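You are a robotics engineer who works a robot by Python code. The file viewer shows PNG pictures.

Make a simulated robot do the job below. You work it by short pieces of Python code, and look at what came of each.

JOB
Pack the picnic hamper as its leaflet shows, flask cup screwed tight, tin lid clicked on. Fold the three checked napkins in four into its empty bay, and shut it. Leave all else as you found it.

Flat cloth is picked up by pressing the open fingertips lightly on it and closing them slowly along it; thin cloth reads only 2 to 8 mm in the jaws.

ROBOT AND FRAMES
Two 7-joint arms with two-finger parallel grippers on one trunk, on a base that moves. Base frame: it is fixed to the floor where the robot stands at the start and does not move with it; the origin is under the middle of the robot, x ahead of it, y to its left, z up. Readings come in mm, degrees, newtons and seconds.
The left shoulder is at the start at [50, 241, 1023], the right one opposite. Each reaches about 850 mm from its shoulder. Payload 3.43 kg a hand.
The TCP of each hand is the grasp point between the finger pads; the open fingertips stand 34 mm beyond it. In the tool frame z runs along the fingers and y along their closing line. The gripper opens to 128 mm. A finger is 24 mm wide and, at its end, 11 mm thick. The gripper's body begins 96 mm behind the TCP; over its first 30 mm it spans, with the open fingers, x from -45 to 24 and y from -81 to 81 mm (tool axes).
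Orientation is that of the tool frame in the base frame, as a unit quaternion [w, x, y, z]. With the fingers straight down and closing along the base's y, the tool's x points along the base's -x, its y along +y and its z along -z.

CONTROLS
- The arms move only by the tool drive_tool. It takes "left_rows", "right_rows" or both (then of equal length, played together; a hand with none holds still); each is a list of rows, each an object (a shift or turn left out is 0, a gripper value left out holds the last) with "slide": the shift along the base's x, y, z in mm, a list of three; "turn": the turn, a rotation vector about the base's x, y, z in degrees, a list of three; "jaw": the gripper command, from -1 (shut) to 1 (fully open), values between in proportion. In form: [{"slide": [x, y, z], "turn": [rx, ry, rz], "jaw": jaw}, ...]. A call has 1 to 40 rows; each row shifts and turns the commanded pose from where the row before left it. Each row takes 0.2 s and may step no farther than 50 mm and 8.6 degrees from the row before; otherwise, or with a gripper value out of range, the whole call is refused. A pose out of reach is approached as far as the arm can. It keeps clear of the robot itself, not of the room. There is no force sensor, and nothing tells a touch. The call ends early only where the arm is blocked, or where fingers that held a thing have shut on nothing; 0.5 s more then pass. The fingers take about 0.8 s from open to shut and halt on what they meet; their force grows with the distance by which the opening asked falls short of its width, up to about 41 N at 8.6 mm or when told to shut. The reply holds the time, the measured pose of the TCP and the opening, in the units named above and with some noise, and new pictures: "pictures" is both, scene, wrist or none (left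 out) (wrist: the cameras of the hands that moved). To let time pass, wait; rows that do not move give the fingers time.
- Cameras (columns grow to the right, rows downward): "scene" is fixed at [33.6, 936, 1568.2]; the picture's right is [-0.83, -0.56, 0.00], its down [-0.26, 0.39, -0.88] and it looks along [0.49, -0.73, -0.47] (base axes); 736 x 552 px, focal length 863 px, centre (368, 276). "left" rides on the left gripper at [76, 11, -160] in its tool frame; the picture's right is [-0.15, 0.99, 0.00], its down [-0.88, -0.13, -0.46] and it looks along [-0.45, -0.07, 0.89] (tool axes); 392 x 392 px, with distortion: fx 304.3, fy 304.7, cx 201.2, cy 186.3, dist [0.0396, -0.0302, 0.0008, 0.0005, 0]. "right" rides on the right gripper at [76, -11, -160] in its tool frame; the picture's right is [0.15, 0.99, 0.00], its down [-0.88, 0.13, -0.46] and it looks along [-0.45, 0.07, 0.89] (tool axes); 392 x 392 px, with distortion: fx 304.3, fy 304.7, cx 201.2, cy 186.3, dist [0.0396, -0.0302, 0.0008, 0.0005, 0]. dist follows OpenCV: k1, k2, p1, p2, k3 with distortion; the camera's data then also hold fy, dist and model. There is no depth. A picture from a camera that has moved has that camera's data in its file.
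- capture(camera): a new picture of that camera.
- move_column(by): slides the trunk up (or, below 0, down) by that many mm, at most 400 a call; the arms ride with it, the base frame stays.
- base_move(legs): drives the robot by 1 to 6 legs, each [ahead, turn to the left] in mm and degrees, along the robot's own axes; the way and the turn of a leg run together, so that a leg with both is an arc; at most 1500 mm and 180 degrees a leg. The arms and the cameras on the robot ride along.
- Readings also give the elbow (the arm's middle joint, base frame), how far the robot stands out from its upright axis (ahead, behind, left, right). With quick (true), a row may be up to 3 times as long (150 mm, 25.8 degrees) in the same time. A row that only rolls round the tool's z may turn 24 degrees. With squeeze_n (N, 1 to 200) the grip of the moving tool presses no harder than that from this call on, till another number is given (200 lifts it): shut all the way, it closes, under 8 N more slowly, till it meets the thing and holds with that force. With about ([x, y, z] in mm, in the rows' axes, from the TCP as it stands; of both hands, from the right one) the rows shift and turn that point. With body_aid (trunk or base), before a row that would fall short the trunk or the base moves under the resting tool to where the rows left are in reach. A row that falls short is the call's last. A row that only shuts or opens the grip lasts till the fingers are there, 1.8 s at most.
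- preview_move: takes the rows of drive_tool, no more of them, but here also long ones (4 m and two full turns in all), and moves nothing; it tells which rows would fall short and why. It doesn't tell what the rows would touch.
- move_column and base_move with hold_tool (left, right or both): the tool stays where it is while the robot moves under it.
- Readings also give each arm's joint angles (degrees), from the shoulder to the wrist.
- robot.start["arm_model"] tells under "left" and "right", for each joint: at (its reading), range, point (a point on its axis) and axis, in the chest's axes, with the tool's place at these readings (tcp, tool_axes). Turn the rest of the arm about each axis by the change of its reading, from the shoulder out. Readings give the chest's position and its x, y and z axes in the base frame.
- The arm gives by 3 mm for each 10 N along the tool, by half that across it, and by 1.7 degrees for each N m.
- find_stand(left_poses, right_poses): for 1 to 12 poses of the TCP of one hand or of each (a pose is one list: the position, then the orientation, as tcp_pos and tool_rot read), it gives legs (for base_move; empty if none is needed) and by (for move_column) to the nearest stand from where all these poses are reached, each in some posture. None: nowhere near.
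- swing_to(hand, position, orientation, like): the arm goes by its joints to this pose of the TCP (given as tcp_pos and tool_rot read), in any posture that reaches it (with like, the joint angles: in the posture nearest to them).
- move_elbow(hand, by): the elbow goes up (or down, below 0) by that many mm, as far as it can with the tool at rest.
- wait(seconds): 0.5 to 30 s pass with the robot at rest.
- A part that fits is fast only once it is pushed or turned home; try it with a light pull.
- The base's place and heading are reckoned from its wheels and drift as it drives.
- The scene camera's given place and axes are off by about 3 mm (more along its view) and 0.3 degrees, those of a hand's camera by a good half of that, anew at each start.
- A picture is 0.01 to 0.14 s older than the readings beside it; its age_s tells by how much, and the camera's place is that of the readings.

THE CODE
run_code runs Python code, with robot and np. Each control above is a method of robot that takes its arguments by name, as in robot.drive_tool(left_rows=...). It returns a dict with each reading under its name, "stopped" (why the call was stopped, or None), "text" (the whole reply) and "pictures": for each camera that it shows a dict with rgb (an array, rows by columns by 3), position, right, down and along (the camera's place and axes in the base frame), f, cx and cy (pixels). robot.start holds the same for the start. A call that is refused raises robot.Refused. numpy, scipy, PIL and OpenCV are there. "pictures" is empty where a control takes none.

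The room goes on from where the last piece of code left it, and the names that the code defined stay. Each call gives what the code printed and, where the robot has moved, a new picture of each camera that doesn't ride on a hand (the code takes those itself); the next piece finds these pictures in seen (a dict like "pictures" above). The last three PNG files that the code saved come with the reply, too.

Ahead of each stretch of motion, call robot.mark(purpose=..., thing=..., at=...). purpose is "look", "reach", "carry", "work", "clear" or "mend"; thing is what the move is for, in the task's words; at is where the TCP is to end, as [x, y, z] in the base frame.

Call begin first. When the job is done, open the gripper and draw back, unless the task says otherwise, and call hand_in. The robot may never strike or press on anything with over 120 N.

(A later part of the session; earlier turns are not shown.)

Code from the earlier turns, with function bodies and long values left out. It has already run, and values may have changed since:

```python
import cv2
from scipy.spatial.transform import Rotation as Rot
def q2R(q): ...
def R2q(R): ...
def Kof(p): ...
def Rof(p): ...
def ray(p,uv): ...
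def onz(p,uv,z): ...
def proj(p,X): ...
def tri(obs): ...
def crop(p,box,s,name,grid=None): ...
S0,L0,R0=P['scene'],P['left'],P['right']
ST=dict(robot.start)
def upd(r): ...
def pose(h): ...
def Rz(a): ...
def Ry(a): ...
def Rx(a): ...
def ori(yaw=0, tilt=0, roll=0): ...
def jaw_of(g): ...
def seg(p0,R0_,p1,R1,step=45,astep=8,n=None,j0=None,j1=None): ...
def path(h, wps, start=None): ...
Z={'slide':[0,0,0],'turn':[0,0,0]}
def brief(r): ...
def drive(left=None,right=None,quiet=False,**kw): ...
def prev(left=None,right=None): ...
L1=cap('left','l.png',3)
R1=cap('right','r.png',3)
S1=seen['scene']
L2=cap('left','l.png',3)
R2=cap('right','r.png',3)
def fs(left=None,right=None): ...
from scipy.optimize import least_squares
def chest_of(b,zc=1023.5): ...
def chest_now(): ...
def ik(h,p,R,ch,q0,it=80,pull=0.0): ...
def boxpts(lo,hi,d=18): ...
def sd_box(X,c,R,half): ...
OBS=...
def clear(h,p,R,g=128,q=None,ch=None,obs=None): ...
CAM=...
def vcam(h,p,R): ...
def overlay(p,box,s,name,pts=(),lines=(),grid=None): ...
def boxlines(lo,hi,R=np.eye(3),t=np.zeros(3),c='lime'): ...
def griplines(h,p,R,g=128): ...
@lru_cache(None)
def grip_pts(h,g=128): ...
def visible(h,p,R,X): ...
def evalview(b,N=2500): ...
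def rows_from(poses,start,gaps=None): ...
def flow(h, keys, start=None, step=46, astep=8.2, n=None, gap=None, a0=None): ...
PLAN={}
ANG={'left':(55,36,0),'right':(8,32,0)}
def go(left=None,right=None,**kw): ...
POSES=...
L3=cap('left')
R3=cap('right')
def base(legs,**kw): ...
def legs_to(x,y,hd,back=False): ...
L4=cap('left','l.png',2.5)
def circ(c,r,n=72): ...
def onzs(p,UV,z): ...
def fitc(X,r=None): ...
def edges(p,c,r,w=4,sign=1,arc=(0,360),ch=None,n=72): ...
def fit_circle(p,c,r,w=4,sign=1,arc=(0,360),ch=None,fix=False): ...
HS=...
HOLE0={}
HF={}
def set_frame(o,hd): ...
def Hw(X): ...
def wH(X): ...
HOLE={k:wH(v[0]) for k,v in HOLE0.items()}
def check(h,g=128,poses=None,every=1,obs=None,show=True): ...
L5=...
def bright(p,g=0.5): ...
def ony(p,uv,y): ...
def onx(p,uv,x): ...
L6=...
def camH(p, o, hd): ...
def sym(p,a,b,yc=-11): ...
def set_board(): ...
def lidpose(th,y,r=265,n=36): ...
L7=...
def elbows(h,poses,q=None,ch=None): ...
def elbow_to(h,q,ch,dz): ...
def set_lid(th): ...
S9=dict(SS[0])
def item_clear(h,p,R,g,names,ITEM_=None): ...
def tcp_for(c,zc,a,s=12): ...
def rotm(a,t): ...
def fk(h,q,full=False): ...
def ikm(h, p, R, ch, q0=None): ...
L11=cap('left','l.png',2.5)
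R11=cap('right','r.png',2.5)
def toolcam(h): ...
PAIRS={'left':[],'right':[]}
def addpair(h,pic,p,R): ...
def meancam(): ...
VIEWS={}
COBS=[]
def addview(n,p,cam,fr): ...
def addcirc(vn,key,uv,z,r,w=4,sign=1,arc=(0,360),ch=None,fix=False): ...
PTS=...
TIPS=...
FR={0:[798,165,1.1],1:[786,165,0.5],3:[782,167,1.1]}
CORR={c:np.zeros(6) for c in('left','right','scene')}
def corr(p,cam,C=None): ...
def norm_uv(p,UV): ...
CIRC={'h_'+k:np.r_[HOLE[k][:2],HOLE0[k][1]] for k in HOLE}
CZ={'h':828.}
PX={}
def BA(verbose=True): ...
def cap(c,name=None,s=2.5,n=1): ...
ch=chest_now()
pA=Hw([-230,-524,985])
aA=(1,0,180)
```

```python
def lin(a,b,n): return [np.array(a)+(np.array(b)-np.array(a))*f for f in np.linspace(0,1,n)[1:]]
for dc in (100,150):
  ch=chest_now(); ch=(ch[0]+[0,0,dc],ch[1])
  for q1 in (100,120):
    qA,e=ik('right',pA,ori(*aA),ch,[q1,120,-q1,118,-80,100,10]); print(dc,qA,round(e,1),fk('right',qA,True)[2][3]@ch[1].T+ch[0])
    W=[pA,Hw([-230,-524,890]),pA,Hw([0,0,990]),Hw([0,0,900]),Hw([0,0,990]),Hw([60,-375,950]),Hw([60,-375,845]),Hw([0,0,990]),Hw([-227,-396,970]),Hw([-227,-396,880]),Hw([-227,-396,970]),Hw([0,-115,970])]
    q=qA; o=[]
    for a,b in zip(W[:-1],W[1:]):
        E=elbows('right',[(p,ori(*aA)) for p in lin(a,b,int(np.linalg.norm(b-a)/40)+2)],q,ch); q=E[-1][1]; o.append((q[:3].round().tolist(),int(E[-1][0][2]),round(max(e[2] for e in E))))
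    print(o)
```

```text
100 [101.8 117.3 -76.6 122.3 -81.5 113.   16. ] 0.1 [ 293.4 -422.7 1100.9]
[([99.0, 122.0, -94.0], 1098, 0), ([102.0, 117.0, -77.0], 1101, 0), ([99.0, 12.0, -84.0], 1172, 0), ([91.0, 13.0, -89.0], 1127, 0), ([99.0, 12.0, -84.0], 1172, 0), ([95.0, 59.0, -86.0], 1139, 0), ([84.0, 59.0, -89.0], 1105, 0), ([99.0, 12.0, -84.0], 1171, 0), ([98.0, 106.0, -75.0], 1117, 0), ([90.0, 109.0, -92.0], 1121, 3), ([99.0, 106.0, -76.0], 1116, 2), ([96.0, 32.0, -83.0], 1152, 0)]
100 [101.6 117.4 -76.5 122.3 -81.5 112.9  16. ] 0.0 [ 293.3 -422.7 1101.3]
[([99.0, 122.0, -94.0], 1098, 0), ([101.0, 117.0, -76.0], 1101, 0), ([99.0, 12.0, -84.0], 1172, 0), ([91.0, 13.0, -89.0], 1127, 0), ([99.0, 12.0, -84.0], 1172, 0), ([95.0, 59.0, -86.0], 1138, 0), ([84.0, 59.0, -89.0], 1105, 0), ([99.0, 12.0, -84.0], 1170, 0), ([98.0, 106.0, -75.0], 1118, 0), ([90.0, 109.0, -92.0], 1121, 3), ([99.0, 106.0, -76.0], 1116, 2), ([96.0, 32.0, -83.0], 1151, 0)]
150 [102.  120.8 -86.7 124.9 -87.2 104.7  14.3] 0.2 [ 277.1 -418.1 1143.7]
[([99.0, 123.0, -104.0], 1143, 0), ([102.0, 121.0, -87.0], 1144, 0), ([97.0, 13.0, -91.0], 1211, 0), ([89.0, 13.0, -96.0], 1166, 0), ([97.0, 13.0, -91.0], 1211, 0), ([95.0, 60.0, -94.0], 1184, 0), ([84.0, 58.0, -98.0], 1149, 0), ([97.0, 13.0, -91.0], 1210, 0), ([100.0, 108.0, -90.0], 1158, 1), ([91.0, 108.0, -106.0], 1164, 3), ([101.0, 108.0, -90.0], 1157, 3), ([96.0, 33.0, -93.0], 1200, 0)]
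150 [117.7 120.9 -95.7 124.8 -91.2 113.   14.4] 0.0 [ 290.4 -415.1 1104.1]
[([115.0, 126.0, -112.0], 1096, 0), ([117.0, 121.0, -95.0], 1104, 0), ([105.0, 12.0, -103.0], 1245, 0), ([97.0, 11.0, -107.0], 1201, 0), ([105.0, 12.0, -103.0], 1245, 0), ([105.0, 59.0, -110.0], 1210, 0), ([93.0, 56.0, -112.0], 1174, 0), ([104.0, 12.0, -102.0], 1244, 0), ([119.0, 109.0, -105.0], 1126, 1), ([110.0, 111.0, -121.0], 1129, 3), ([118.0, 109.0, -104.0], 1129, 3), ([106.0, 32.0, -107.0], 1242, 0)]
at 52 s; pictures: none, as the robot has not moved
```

```python
robot.mark(purpose='reach',thing='flask',at=Hw([-230,-524,890]).tolist())
r=upd(robot.move_column(by=120)); brief(r)
R12=cap('right'); L12=cap('left')
ch=chest_now(); qA,e=ik('right',pA,ori(*aA),ch,[102,119,-81,123,-84,109,15]); print(qA,e)
q0=np.array(ST['right_joint angles']); ps=[]
for f in np.linspace(0,1,9):
    p_,R_=fk('right',q0+(qA-q0)*f); ps.append((ch[1]@p_+ch[0],ch[1]@R_)); print(ps[-1][0],np.round(ps[-1][1][:,2],2).tolist(),item_clear('right',*ps[-1],128,['flask','t1']))
```

```text
t 54.4 stopped: None
  left [ 632.1  435.1 1179.7] z [0.71, 0.02, -0.71] y [0.02, -1.0, -0.0] gap 100.0 q [123.0, 70.4, -77.2, 129.9, -88.2, 88.0, 52.0] elb [312.0, 653.0, 1213.0]
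  right [ 709.9  -81.4 1199.2] z [0.26, 0.04, -0.97] y [0.35, -0.93, 0.05] gap 128.0 q [-14.3, 132.9, 48.4, 104.1, -52.5, 90.5, 32.0] elb [468.0, -320.0, 1354.0]
  base [263.9, 108.3, 10.9] chest [265.3, 107.1, 1142.1]
[101.9 118.9 -80.6 123.5 -83.7 109.7  15.2] 0.04098380500125384
[ 709.5  -81.4 1199.1] [0.26, 0.04, -0.97] 331
[ 703.5 -163.6 1205.3] [0.3, -0.09, -0.95] 320
[ 682.1 -240.1 1202.9] [0.29, -0.18, -0.94] 292
[ 651.3 -304.2 1186.7] [0.25, -0.22, -0.94] 265
[ 618.6 -351.1 1156.4] [0.2, -0.22, -0.96] 219
[ 590.5 -378.6 1115.3] [0.14, -0.17, -0.97] 173
[ 571.3 -387.3 1069.1] [0.09, -0.11, -0.99] 130
[ 562.3 -380.1 1024. ] [0.04, -0.05, -1.0] 90
[ 562.1 -361.2  985. ] [0.0, -0.0, -1.0] 60
at 54 s; pictures: scene
```

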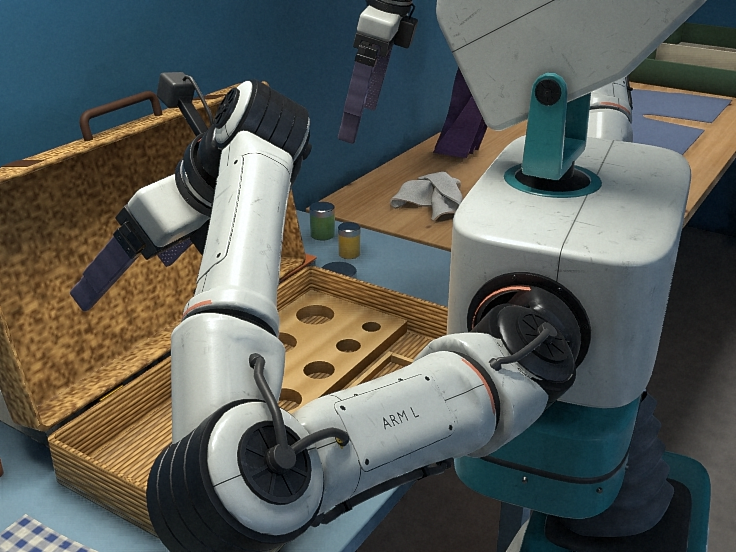

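```python
r=upd(robot.swing_to(hand='right',position=pA.tolist(),orientation=R2q(ori(*aA)),like=qA.tolist())); brief(r); ANG['right']=aA
R13=cap('right','r.png',3,n=3)
```

```text
t 58.4 stopped: None
  left [ 632.   435.  1180.2] z [0.71, 0.02, -0.71] y [0.02, -1.0, -0.0] gap 100.0 q [123.3, 70.2, -77.3, 129.7, -88.0, 88.2, 51.9] elb [313.0, 652.0, 1212.0]
  right [ 562.2 -360.6  984.9] z [0.0, 0.0, -1.0] y [0.02, -1.0, 0.0] gap 128.0 q [96.0, 119.5, -76.9, 123.6, -82.2, 106.7, 14.9] elb [281.0, -420.0, 1132.0]
  base [263.9, 108.3, 10.9] chest [265.3, 107.1, 1141.2]
at 58 s; pictures: scene, r.png
```

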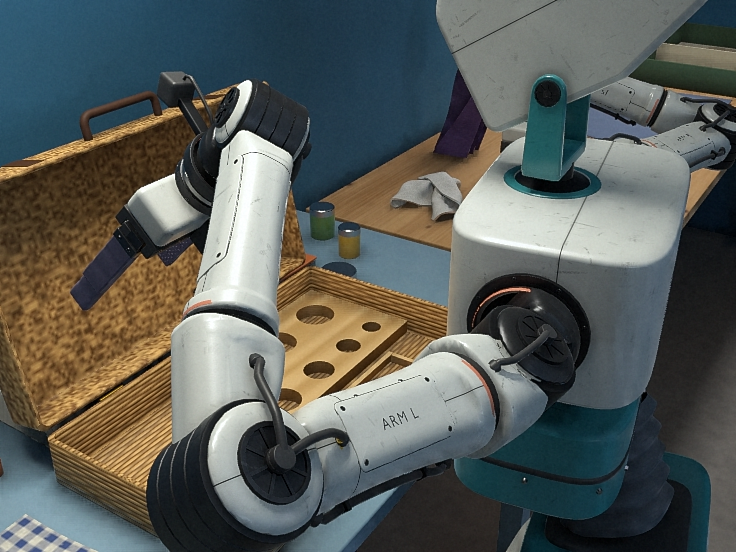

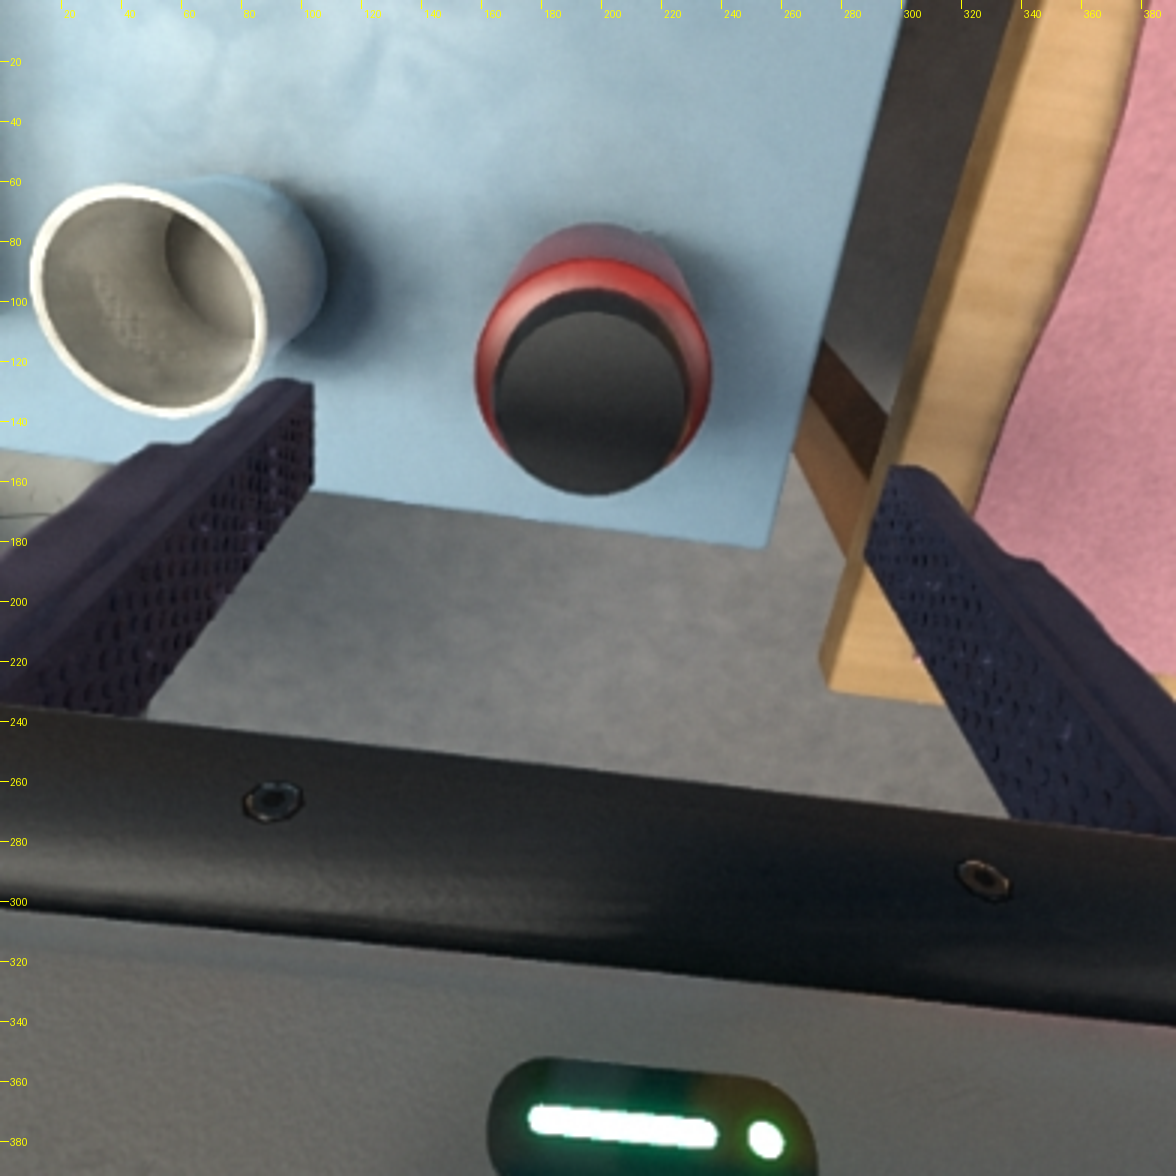

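```python
def frame_cam(vn):
    p,cam,fr=VIEWS[vn]; q=camH(corr(p,cam),FR[fr][:2],FR[fr][2]); return q
def Hcam(p): return camH(p,HF['o'][:2],HF['a'])
R13H=Hcam(R13); R1c=frame_cam('R1'); S1c=frame_cam('S1'); Sc=frame_cam('S0')
def show(name,p,box,s,circles):
    overlay(p,box,s,name,lines=[(circ(c,r),col) for c,r,col in circles],grid=10)
for z in(895,897,899):
    c,r,e,_=fit_circle(R13H,[-230,-524,z],27,4,1,arc=(130,230),fix=False); c2,r2,e2,_=fit_circle(R13H,onz(R13H,(196.5,133.5),z),27,3,0); 
    c3,r3,e3,_=fit_circle(R1c,[-230,-524,z],r2,3,1,arc=(-70,70),fix=True); print(z,c2,round(r2,1),round(e2,2),'R1',c3)
for z in(873,876,879):
    c,r,e,_=fit_circle(R13H,onz(R13H,(49,99),z),31,3,-1); c1,r1,e1,_=fit_circle(R1c,onz(R1c,(273.5,79),z),31,3,-1); print('t1',c,round(r,1),round(e,2),c1,round(r1,1))
for z in(870,874,878):
    c,r,e,_=fit_circle(R13H,[-229,-524,z],35,3,1,arc=(50,120),ch=(0,.5,.5)); UV=np.vstack([edges(R13H,[-229,-524,z],35,4,1,arc=a,ch=(0,.5,.5),n=20) for a in((60,125),(235,300))]); print('body',z,fitc(onzs(R13H,UV,z)))
show('a.png',R13H,(0,40,260,180),5,[([-229,-524,897],27,'lime'),([-229,-524,874],35,'yellow'),([-229,-524,799],35,'cyan'),([-227,-396,876],31,'lime'),([-227,-396,799],28,'cyan')])
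show('b.png',S1c,(450,225,560,340),9,[([-229,-524,897],27,'lime'),([-229,-524,874],35,'yellow'),([-229,-524,799],35,'cyan'),([-227,-396,876],31,'lime'),([-227,-396,799],28,'cyan')])
```

```text
895 [-231.9 -521.3  895. ] 26.8 0.27 R1 [-140.5 -484.5  895. ]
897 [-228.3 -521.1  897. ] 29.2 0.62 R1 [ -98.8 -499.2  897. ]
899 [-227.7 -521.1  899. ] 29.0 0.57 R1 [-123.9 -506.   899. ]
t1 [-227.9 -391.4  873. ] 33.0 0.12 [-224.7 -395.3  873. ] 33.4
t1 [-227.  -392.7  876. ] 32.7 0.11 [-226.1 -396.   876. ] 33.1
t1 [-226.2 -394.1  879. ] 32.3 0.11 [-227.5 -396.8  879. ] 32.8
body 870 (array([-231. , -521.6,   36.4]), np.float64(0.07189678918705766))
body 874 (array([-229.8, -521.5,   35.8]), np.float64(0.05203028817053479))
body 878 (array([-228.7, -521.4,   35.3]), np.float64(0.06353999902872687))
at 58 s; pictures: a.png, b.png
```

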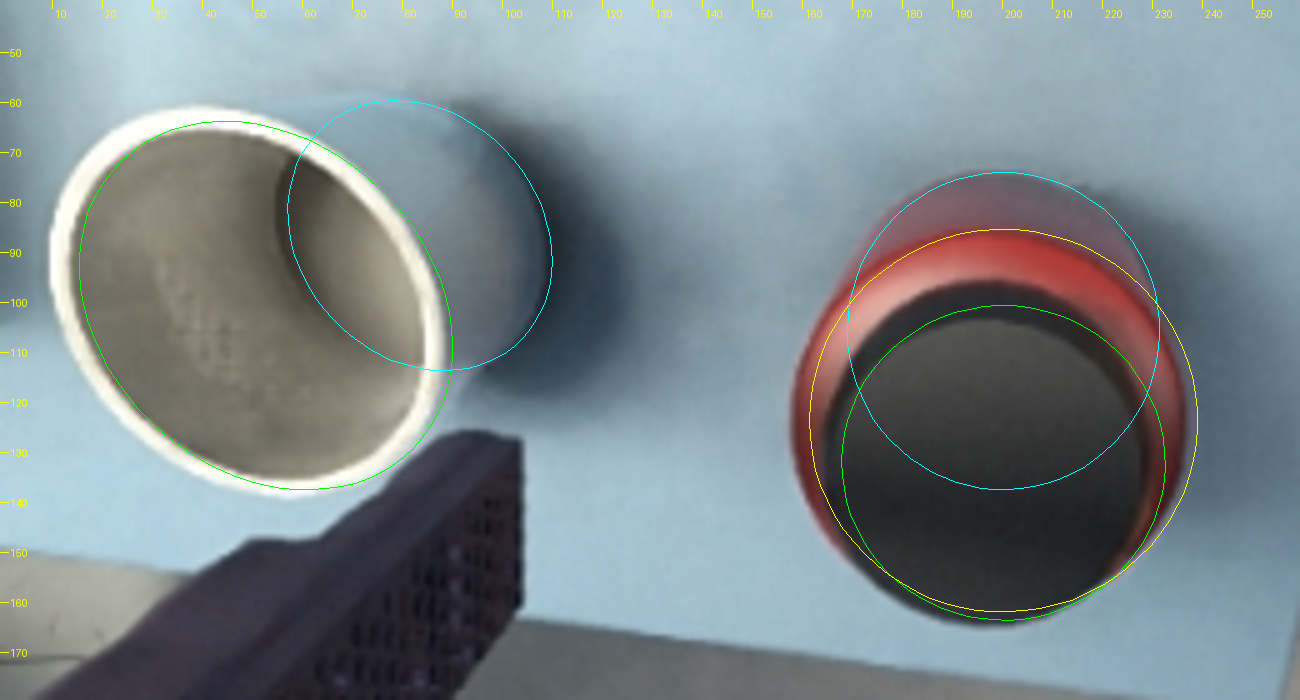

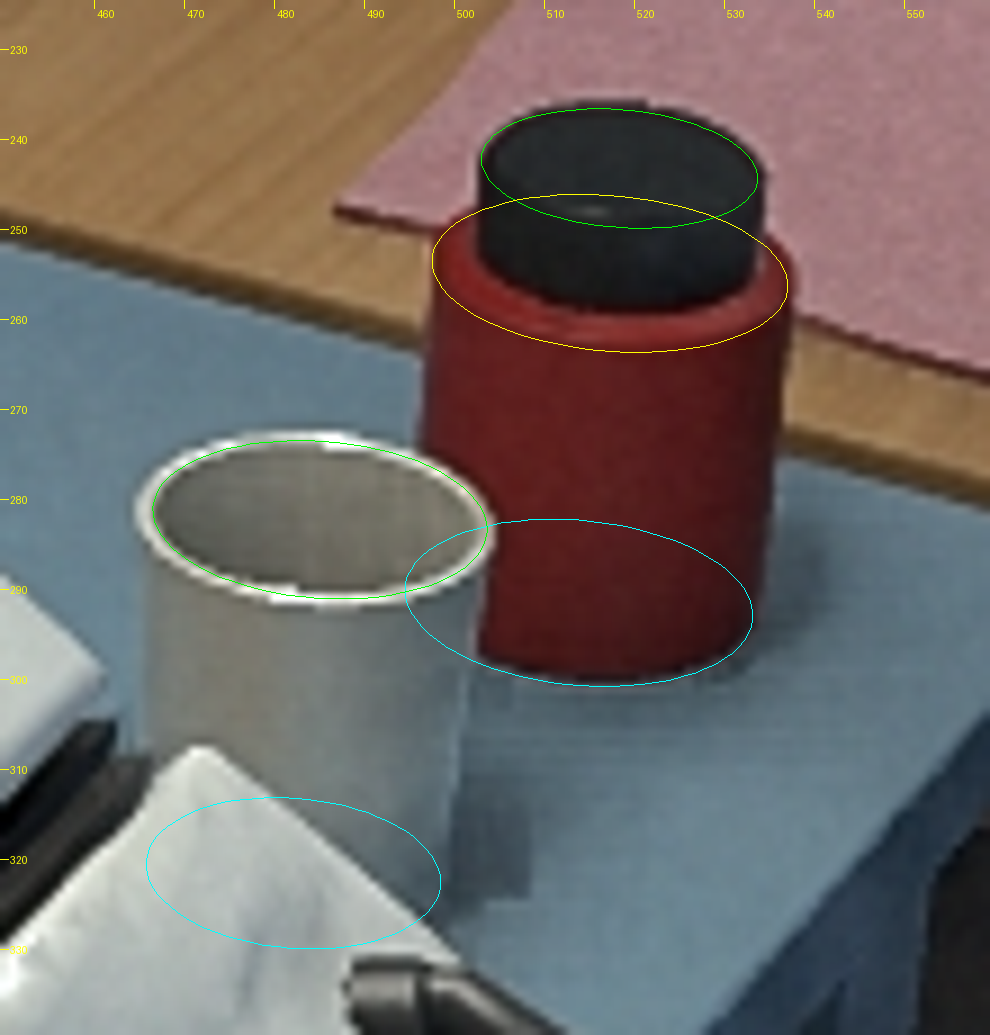

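```python
def gapto(g): return dict(Z,jaw=jaw_of(g))
SHUT=dict(Z,jaw=-1)
aA=(HF['a'],0,180)
pG=Hw([-229.5,-521.5,884])
rr=flow('right',[(pG+[0,0,55],aA),(pG,aA)],step=30,gap=96)
go(right=rr)
drive(right=[SHUT])
R14=cap('right','r.png',2.5)
```

```text
t 59.7 stopped: None
  left [ 631.9  435.1 1180.4] z [0.71, 0.02, -0.71] y [0.02, -1.0, -0.0] gap 100.0 q [123.2, 70.2, -77.3, 129.7, -88.0, 88.1, 51.9] elb [313.0, 652.0, 1213.0]
  right [ 562.1 -359.   884.3] z [0.0, 0.0, -1.0] y [0.02, -1.0, -0.0] gap 96.0 q [88.6, 122.1, -93.7, 125.8, -92.1, 85.5, 13.6] elb [267.0, -416.0, 1144.0]
  base [263.9, 108.3, 10.9] chest [265.2, 107.1, 1141.5]
t 60.9 stopped: None
  left [ 631.9  434.9 1180.4] z [0.71, 0.02, -0.71] y [0.02, -1.0, -0.0] gap 100.0 q [123.2, 70.2, -77.3, 129.7, -88.0, 88.1, 51.9] elb [313.0, 652.0, 1213.0]
  right [ 562.6 -359.1  884. ] z [-0.0, -0.0, -1.0] y [0.02, -1.0, -0.0] gap 70.8 q [88.3, 121.8, -93.5, 125.7, -92.2, 85.6, 14.1] elb [269.0, -417.0, 1145.0]
  base [263.9, 108.3, 10.9] chest [265.2, 107.1, 1141.5]
at 61 s; pictures: scene, r.png
```

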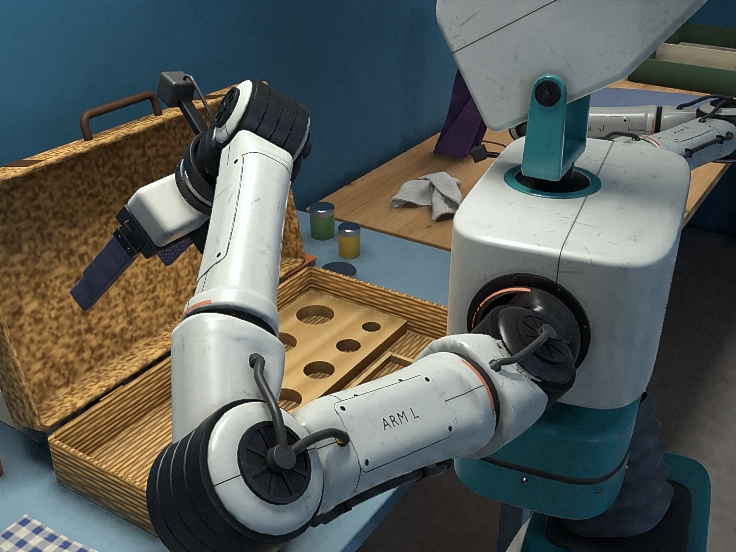

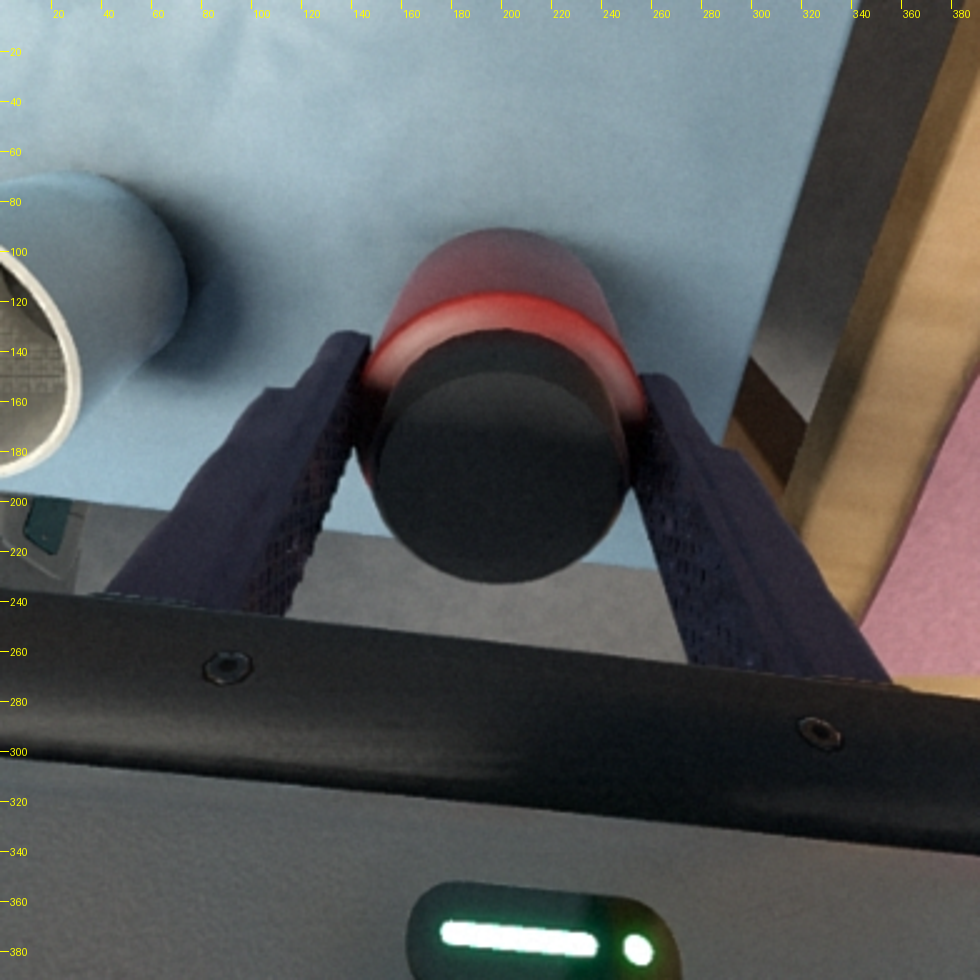

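```python
def tpose(h,pic):
    # tool pose from the (noise-free) camera pose
    raw=pic['raw']; t,M=CAM[h]; R=Rof(raw).T@M; return np.array(raw['position'])-R@t,R
meancam()
R14H=Hcam(R14); pt,Rt=tpose('right',R14); print('tcp',wH(pt),np.round(Rt[:,2],4).tolist())
for z in(897,899,901):
    UV=edges(R14H,[-229.5,-521.5,z],28,3,1,arc=(115,245)); print('top',z,fitc(onzs(R14H,UV,z)))
for z in(797,799,801):
    UV=edges(R14H,[-229.5,-521.5,z],36,3,1,arc=(-55,55)); print('base',z,fitc(onzs(R14H,UV,z),36))
for z in(875,877,879):
    UV=edges(R14H,[-229.5,-521.5,z],28,3,1,arc=(-70,70),ch=(1,0,0)); print('neck',z,fitc(onzs(R14H,UV,z)))
rr=flow('right',[(pG+[0,0,70],aA),(Hw([-205,-470,992]),aA),(Hw([-50,-90,992]),aA),(Hw([-3,-3,960]),aA)],step=44)
check('right',72); r=prev(right=rr)
print([ (wH(p).round().tolist()) for p,R in PLAN['right']])
```

```text
tcp [-229.  -522.   884.2] [-0.0028, -0.0018, -1.0]
top 897 (array([-229.4, -522.1,   28. ]), np.float64(0.10913945654000479))
top 899 (array([-228.4, -522. ,   27.5]), np.float64(0.09862340734565933))
top 901 (array([-227.4, -521.8,   27.1]), np.float64(0.10862380323680476))
base 797 (array([-160.3, -514.6,   36. ]), np.float64(3.6547029248312377))
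base 799 (array([-160.8, -508.2,   36. ]), np.float64(3.913275603903223))
base 801 (array([-161.6, -503.2,   36. ]), np.float64(3.9419833061081633))
neck 875 (array([-231.1, -522.2,   28.4]), np.float64(0.0975027397980952))
neck 877 (array([-230.1, -522.1,   28.1]), np.float64(0.09369977252417705))
neck 879 (array([-229.1, -522. ,   27.7]), np.float64(0.09322485891724419))
right n 15 {'lid': (20, 14), 'body': (55, 14), 'table': (95, 0), 'wall': (259, 14), 'handle': (65, 14), 'board': (153, 14)} q [ 90.8  13.2 -80.9  74.6 -91.7  99.1  71.3]
every row is in reach
[[-230.0, -522.0, 928.0], [-226.0, -514.0, 969.0], [-210.0, -480.0, 990.0], [-192.0, -440.0, 992.0], [-175.0, -399.0, 992.0], [-159.0, -359.0, 992.0], [-143.0, -318.0, 992.0], [-128.0, -277.0, 992.0], [-112.0, -236.0, 992.0], [-96.0, -195.0, 992.0], [-79.0, -154.0, 992.0], [-61.0, -114.0, 992.0], [-43.0, -75.0, 990.0], [-23.0, -38.0, 977.0], [-3.0, -3.0, 960.0]]
at 61 s; pictures: scene
```

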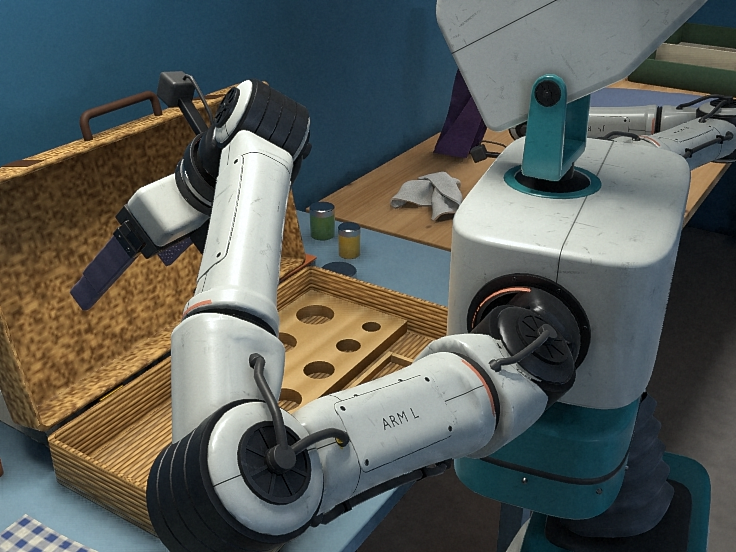

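```python
rr=flow('right',[(pG+[0,0,70],aA),(Hw([-205,-470,992]),aA),(Hw([-50,-100,990]),aA),(Hw([-3,-5,958]),aA),(Hw([0,0,936]),aA)],step=44)
robot.mark(purpose='carry',thing='flask',at=Hw([0,0,891]).tolist())
go(right=rr)
R15=cap('right','r.png',3,n=3); R15H=Hcam(R15); pt,Rt=tpose('right',R15); print('tcp',wH(pt),np.round(Rt[:,2],4).tolist())
for k,arc in(('t1',(0,360)),('flask',(-50,50)),('green',(0,360))):
    try:
        c,r_,e,UV=fit_circle(R15H,HOLE[k],CIRC['h_'+k][2],3,1,arc,fix=(k!='t1')); print(k,c,HOLE[k],r_,e)
    except Exception as ex: print(k,ex)
```

```text
t 64.6 stopped: None
  left [ 632.2  434.9 1180.4] z [0.71, 0.02, -0.71] y [0.02, -1.0, -0.0] gap 100.0 q [123.5, 70.2, -77.4, 129.6, -88.0, 88.2, 51.9] elb [313.0, 652.0, 1213.0]
  right [783.  167.  936.1] z [0.0, 0.0, -1.0] y [0.01, -1.0, -0.0] gap 70.8 q [91.0, 13.1, -85.6, 74.0, -90.4, 94.6, 71.1] elb [671.0, -112.0, 1148.0]
  base [263.9, 108.3, 10.9] chest [265.5, 107.0, 1140.8]
tcp [  0.3   0.3 936.3] [0.0009, 0.0008, -1.0]
t1 [   0. -114.  828.] [  -0.1 -115.3  828. ] 32.22437544518152 0.12233117095460955
flask [  0.1   2.  828. ] [ -0.   0. 828.] 37.954213440680995 0.12118746545494474
green [-100.5    2.1  828. ] [-100.3   -0.2  828. ] 27.49476661884875 0.2805931139616824
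at 65 s; pictures: scene, r.png
```

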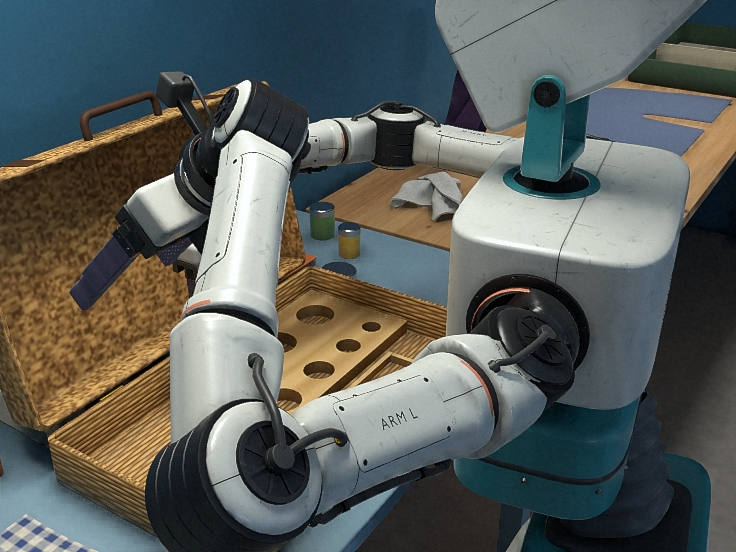

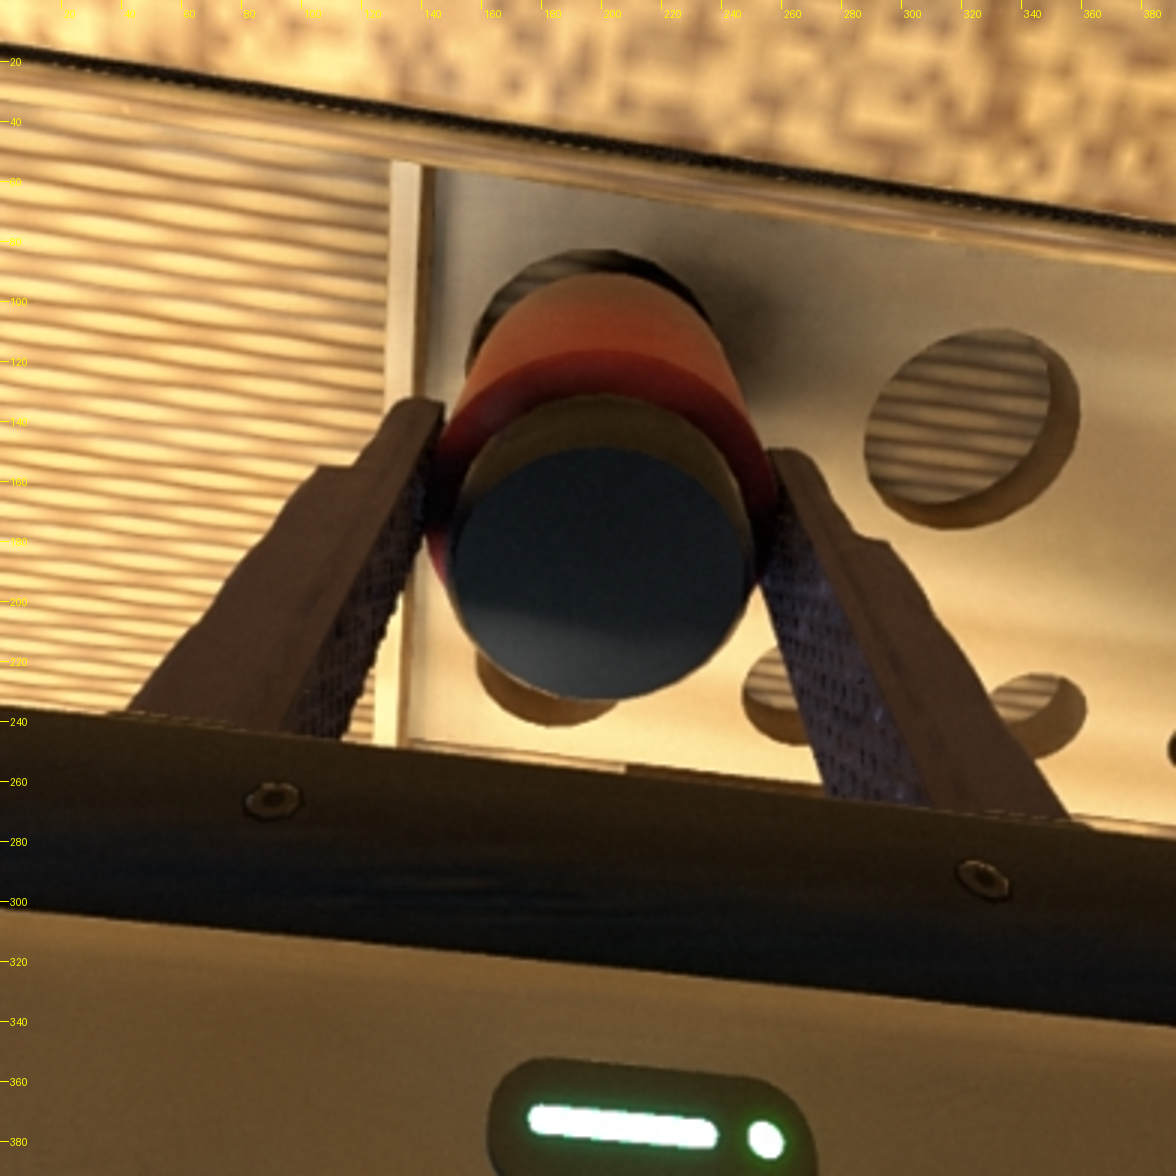

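```python
for z in(849,851,853):
    UV=edges(R15H,[0.3,0.3,z],36,3,-1,arc=(-50,50),ch=(1,0,0)); print('foot',z,fitc(onzs(R15H,UV,z),36))
show('a.png',R15H,(270,95,380,190),10,[([0,-114,828],32.2,'lime'),([0,-114,806],32.2,'yellow'),([0,-114,810],32.2,'cyan'),([0,-114,802],32.2,'red')])
```

```text
foot 849 (array([-0.4, -0.3, 36. ]), np.float64(0.08149560400277878))
foot 851 (array([-0.1, -0.2, 36. ]), np.float64(0.060766110645474214))
foot 853 (array([ 0.2, -0.1, 36. ]), np.float64(0.05752463507612404))
at 65 s; pictures: a.png
```

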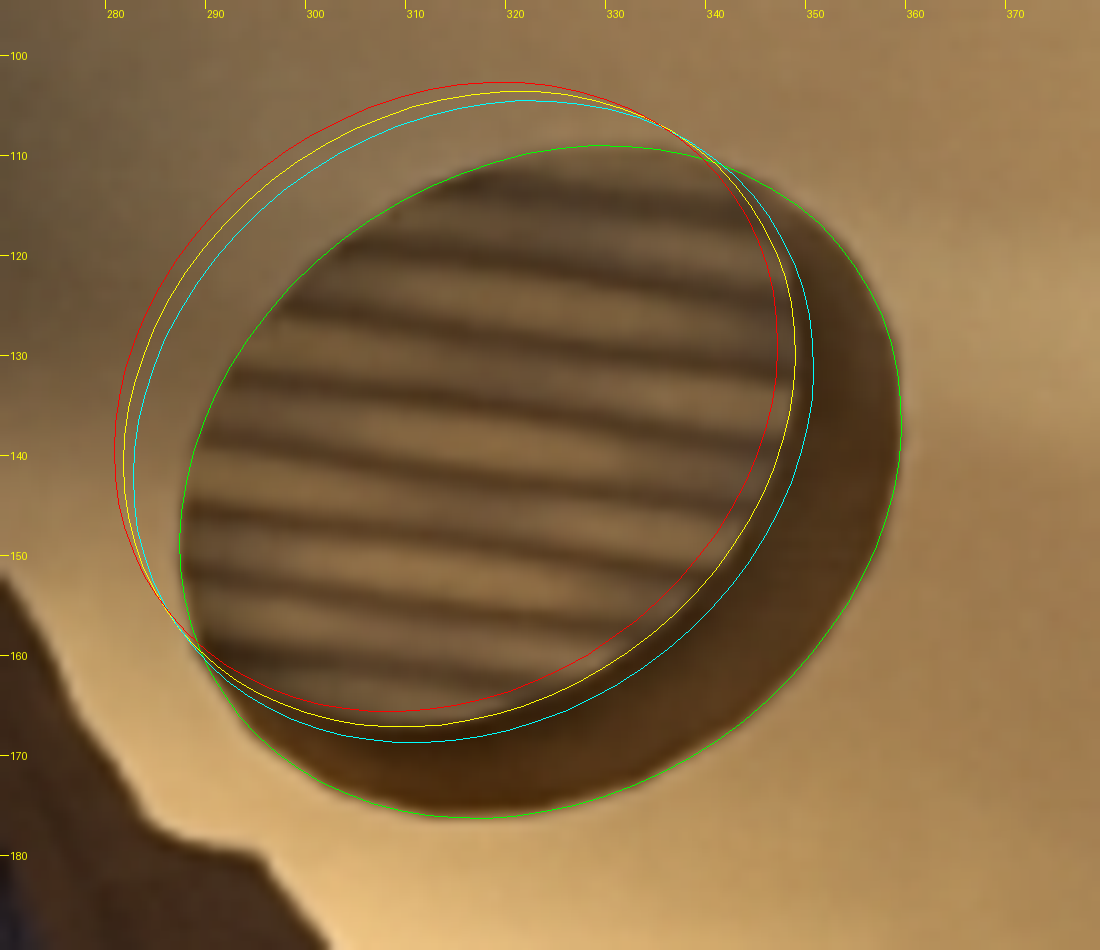

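```python
def S(d,**k): return dict(slide=[float(x) for x in d],turn=[0,0,0],**k)
d=HF['R']@np.array([0.2,2.1,0])
r=drive(right=[S(d+[0,0,-10]),S([0,0,-10]),S([0,0,-10]),S([0,0,-9]),S([0,0,-5]),S([0,0,-3])])
R16=cap('right','r.png',2.5); pt,Rt=tpose('right',R16); print('tcp',wH(pt),np.round(Rt[:,2],4).tolist())
```

```text
t 65.9 stopped: None
  left [ 631.5  434.8 1180.7] z [0.71, 0.02, -0.71] y [0.02, -1.0, -0.0] gap 100.0 q [123.5, 70.2, -77.4, 129.6, -88.0, 88.1, 51.9] elb [313.0, 652.0, 1213.0]
  right [783.1 168.7 893.7] z [-0.0, 0.0, -1.0] y [0.02, -1.0, -0.0] gap 70.8 q [87.1, 12.9, -87.7, 73.7, -93.1, 90.7, 70.9] elb [671.0, -110.0, 1126.0]
  base [263.8, 108.3, 10.9] chest [264.8, 107.0, 1141.0]
tcp [  0.7   1.9 893.9] [0.0003, 0.0015, -1.0]
at 66 s; pictures: scene, r.png
```

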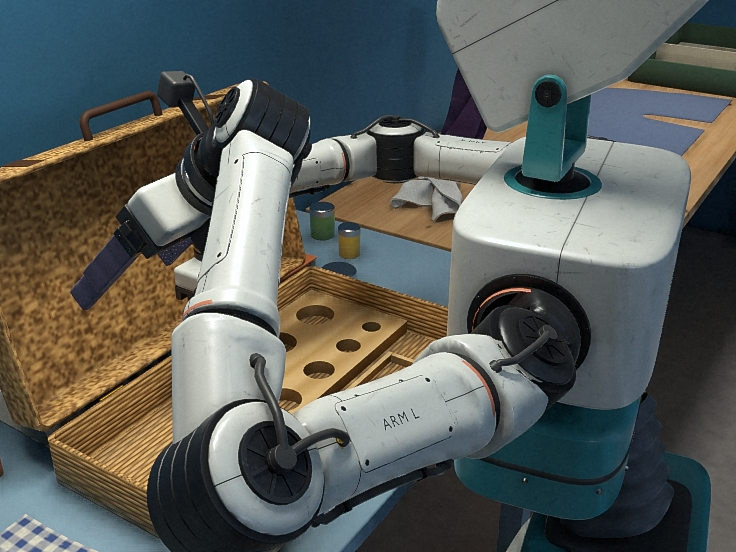

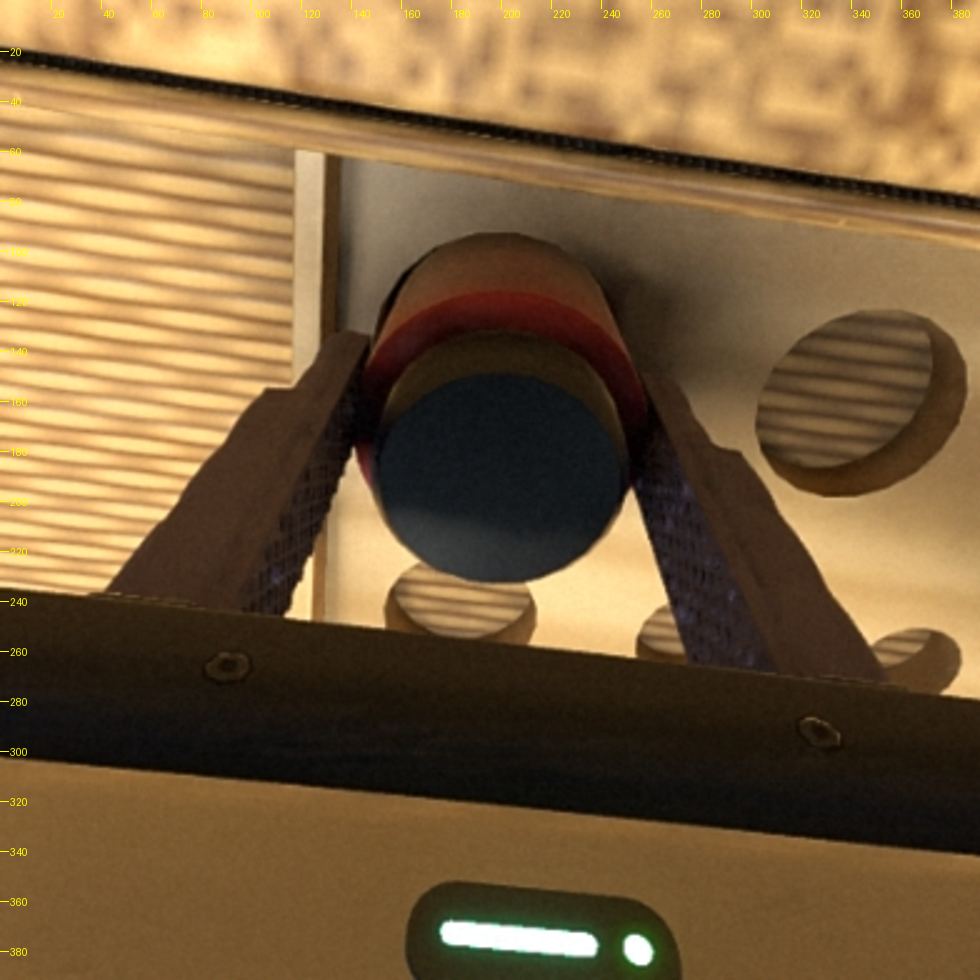

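```python
set_frame(Hw([0,1.5,0])[:2],HF['a']); set_lid(101.5); set_board(); ZT=797.5
R11c=Hcam(corr(R11,'right'))
c,r_,e,_=fit_circle(R11c,[59.5,-375,829],34,3,1,arc=(-120,60)); print('cup',c,r_,e)
R2c=frame_cam('R2'); print(fit_circle(R2c,[59.5,-375,829],34,3,1,arc=(-80,80))[:3])
A=HF['a']
aC=(A,0,72); pC=Hw([59.5,-375.5,915])
rr=flow('right',[(Hw([0,0,975]),(A,0,180)),(Hw([-15,-80,990]),(A,0,160)),(Hw([10,-320,965]),(A,0,85)),(pC,aC)],step=44,gap=92)
check('right',92); 
aL=(A-5,70,180); pL,RL=tcp_for([0,0],863,aL,s=14); pL0=pL-RL[:,2]*70+[0,0,10]
print(ANG,wH(pL),wH(pL0))
lr=flow('left',[(Hw([-140,200,1040]),(A-3,58,-180)),(pL0,(A-5,70,-180))],n=len(rr),gap=84)
check('left',84); r=prev(lr,rr)
def handdist(PL,PR,gl,gr):
    from scipy.spatial import cKDTree
    n=max(len(PL),len(PR)); o=[]
    for i in range(n):
        pl,Rl=PL[min(i,len(PL)-1)];pr,Rr=PR[min(i,len(PR)-1)]
        o.append(round(cKDTree(grip_pts('left',gl)@Rl.T+pl).query(grip_pts('right',gr)@Rr.T+pr)[0].min()))
    return o
print(handdist(PLAN['left'],PLAN['right'],84,92))
print(handdist([(pL,RL)],[(Hw([0,0,932]),ori(A,0,x)) for x in range(-60,290,20)],72,90))
q=elbows('left',PLAN['left']+[(pL,RL)])[-1]; print(q)
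```

```text
cup [  58.1 -375.8  829. ] 33.890259275380615 0.12527391473221172
(array([  58.7, -374.3,  829. ]), np.float64(33.98296302375948), np.float64(0.134456725041332))
right n 16 {'lid': (13, 0), 'body': (33, 0), 'table': (89, 15), 'wall': (214, 15), 'handle': (57, 1), 'board': (133, 10)} q [ 85.8  59.5 -81.9  78.8 -92.9  94.  -78.9]
{'left': (np.float64(1.2999999999999972), np.float64(45.0), np.float64(-180.0)), 'right': (np.float64(0.9907060367693943), np.float64(0.0), np.float64(180.0))} [-18.7   1.6 869.8] [-84.3   7.4 903.8]
ik err 2 9.7 [ 117.6   74.3  -85.2  142.  -102.4   76.2   59.9]
ik err 3 23.1 [ 119.6   72.7  -92.5  142.  -105.8   72.3   61.7]
ik err 4 34.7 [ 122.4   70.1 -100.9  142.  -110.3   68.    65.1]
ik err 5 44.3 [ 124.4   65.9 -109.   142.  -116.4   64.2   70.9]
ik err 6 51.1 [ 124.8   59.6 -115.5  142.  -124.5   62.2   79.9]
ik err 7 54.2 [ 122.7   51.  -119.9  142.  -134.8   63.8   92.1]
ik err 8 52.0 [ 118.6   39.9 -123.7  142.  -146.7   71.1  106.9]
ik err 9 42.9 [ 113.7   28.5 -128.8  142.  -158.8   81.7  120.7]
ik err 10 28.3 [ 124.     6.4 -144.3  142.  -162.    82.6  148.2]
ik err 11 11.6 [ 123.2    0.1 -145.   142.  -162.    85.9  153.6]
ik err 12 2.5 [ 121.6   -4.4 -145.   140.3 -162.    87.5  156.4]
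left n 16 {'lid': (118, 15), 'body': (12, 15), 'table': (89, 15), 'wall': (402, 15), 'handle': (312, 1), 'board': (183, 15)} q [ 112.9  -14.1 -141.3  126.9 -158.4   89.8  154.4]
left hand would fall short: row 3, 4, 5, 6, 7, 8, 9, 10, 11, 12, 13 (row 3: joint 4 at its end (1 is at the shoulder); short by 6.0 mm and 1.0 degrees; another posture of the arm reaches the last pose; with body_aid the robot looks for a place from which the rows are in reach)
[170, 150, 163, 181, 197, 209, 222, 235, 247, 261, 273, 281, 286, 293, 296, 294]
[6, 6, 8, 14, 10, 6, 6, 10, 20, 6, 6, 8, 14, 10, 6, 6, 10, 20]
(array([ 568.6,  327.7, 1214.3]), array([ 107.3,  -13.3, -145. ,  111.8, -162. ,   79.1,  150.7]), 2.559928231020621)
at 66 s; pictures: scene
```

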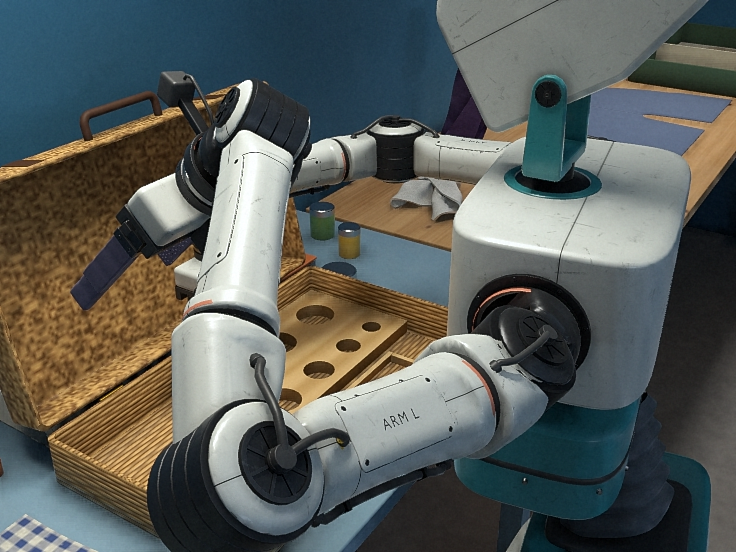

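```python
aL=(A-40,70,-180); pL,RL=tcp_for([0,0],862,aL,s=14); pL0=pL-RL[:,2]*72+[0,0,8]
print(wH(pL),wH(pL0))
rr=flow('right',[(Hw([0,0,975]),(A,0,180)),(Hw([-15,-80,990]),(A,0,160)),(Hw([10,-320,965]),(A,0,85)),(pC,aC)],step=44,gap=92)
lr=flow('left',[(Hw([-90,210,1060]),(A-15,48,-180)),(pL0,aL)],n=len(rr),gap=82)
check('left',82); r=prev(lr,rr)
print(handdist(PLAN['left'],PLAN['right'],84,92))
print(handdist([(pL,RL)],[(Hw([0,0,933]),ori(A,0,x)) for x in range(-60,290,20)],72,84))
q=elbows('left',PLAN['left']+[(pL,RL)])[-1]; print(q)
OBS['div']=(Hw([-100,55,828]),HF['R'],np.array([156,5,21.]));OBS['back']=(Hw([60,-11,835]),HF['R'],np.array([5,286,37.]));OBS['front']=(Hw([-261,-11,835]),HF['R'],np.array([5,286,37.]));OBS['insert']=(Hw([-45,-118,814]),HF['R'],np.array([100,170,14.]))
print(clear('left',pL,RL,82,q[1],chest_now()))
```

```text
[-14.4  12.1 868.8] [-66.2  55.6 901.5]
left n 16 {'lid': (80, 15), 'body': (10, 15), 'table': (87, 15), 'wall': (363, 15), 'handle': (281, 4), 'board': (147, 15)} q [  39.6   50.3  -67.   124.8 -161.7   27.8   39.4]
every row is in reach
[167, 141, 155, 174, 187, 202, 219, 238, 257, 272, 281, 292, 305, 321, 329, 334]
[15, 15, 8, 8, 11, 17, 11, 8, 8, 15, 15, 8, 8, 11, 17, 11, 8, 8]
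(array([407.6, 554. , 949.6]), array([  40.9,   36.7,  -68.4,  110.3, -162. ,   26.9,   35.3]), 0.006865081878863797)
{'lid': 25, 'body': -23, 'table': 54, 'wall': 311, 'handle': 301, 'board': 86, 'div': 6, 'back': 8, 'front': 26, 'insert': 18}
at 66 s; pictures: scene
```

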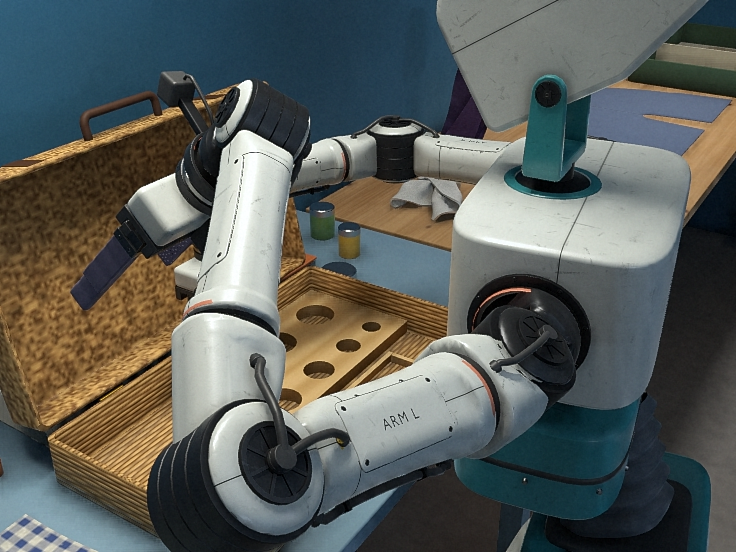

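```python
OBS['leftw']=(Hw([-100,270,835]),HF['R'],np.array([166,5,37.]));OBS['rightw']=(Hw([-100,-292,835]),HF['R'],np.array([166,5,37.])); del OBS['body']
check('left',82)
robot.mark(purpose='clear',thing='flask',at=Hw([0,0,975]).tolist())
drive(right=[gapto(90)],quiet=True); print(pose('right')[0])
rr=flow('right',[(Hw([0,0,975]),(A,0,180)),(Hw([-15,-80,990]),(A,0,160)),(Hw([10,-320,965]),(A,0,85)),(pC,aC)],step=44,gap=92)
lr=flow('left',[(Hw([-90,210,1060]),(A-15,48,-180)),(pL0,aL)],n=len(rr),gap=82)
robot.mark(purpose='reach',thing='flask cup',at=Hw([58.5,-376,841]).tolist())
go(lr,rr); print(pC,pL0)
R17=cap('right','r.png',2.5,n=3);L17=cap('left','l.png',2.5,n=3)
```

```text
left n 16 {'lid': (80, 15), 'table': (87, 15), 'wall': (363, 15), 'handle': (281, 4), 'board': (147, 15), 'div': (31, 15), 'back': (66, 15), 'front': (58, 15), 'insert': (51, 15), 'leftw': (59, 15), 'rightw': (281, 15)} q [  39.6   50.3  -67.   124.8 -161.7   27.8   39.4]
[783.1 168.8 889.2]
t 70.5 stopped: None
  left [716.1 223.1 901.6] z [0.73, -0.59, -0.34] y [-0.63, -0.78, 0.0] gap 82.0 q [41.1, 50.7, -68.9, 124.6, -163.2, 27.5, 41.7] elb [366.0, 605.0, 989.0]
  right [ 848.9 -206.9  915.2] z [-0.0, 0.01, -1.0] y [0.94, 0.33, 0.0] gap 92.7 q [85.4, 59.7, -81.5, 78.8, -92.9, 93.8, -79.4] elb [580.0, -340.0, 1132.0]
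  base [263.9, 108.3, 10.9] chest [265.1, 107.2, 1142.7]
[ 849.  -206.2  915. ] [715.8 222.7 901.5]
at 70 s; pictures: scene, r.png, l.png
```

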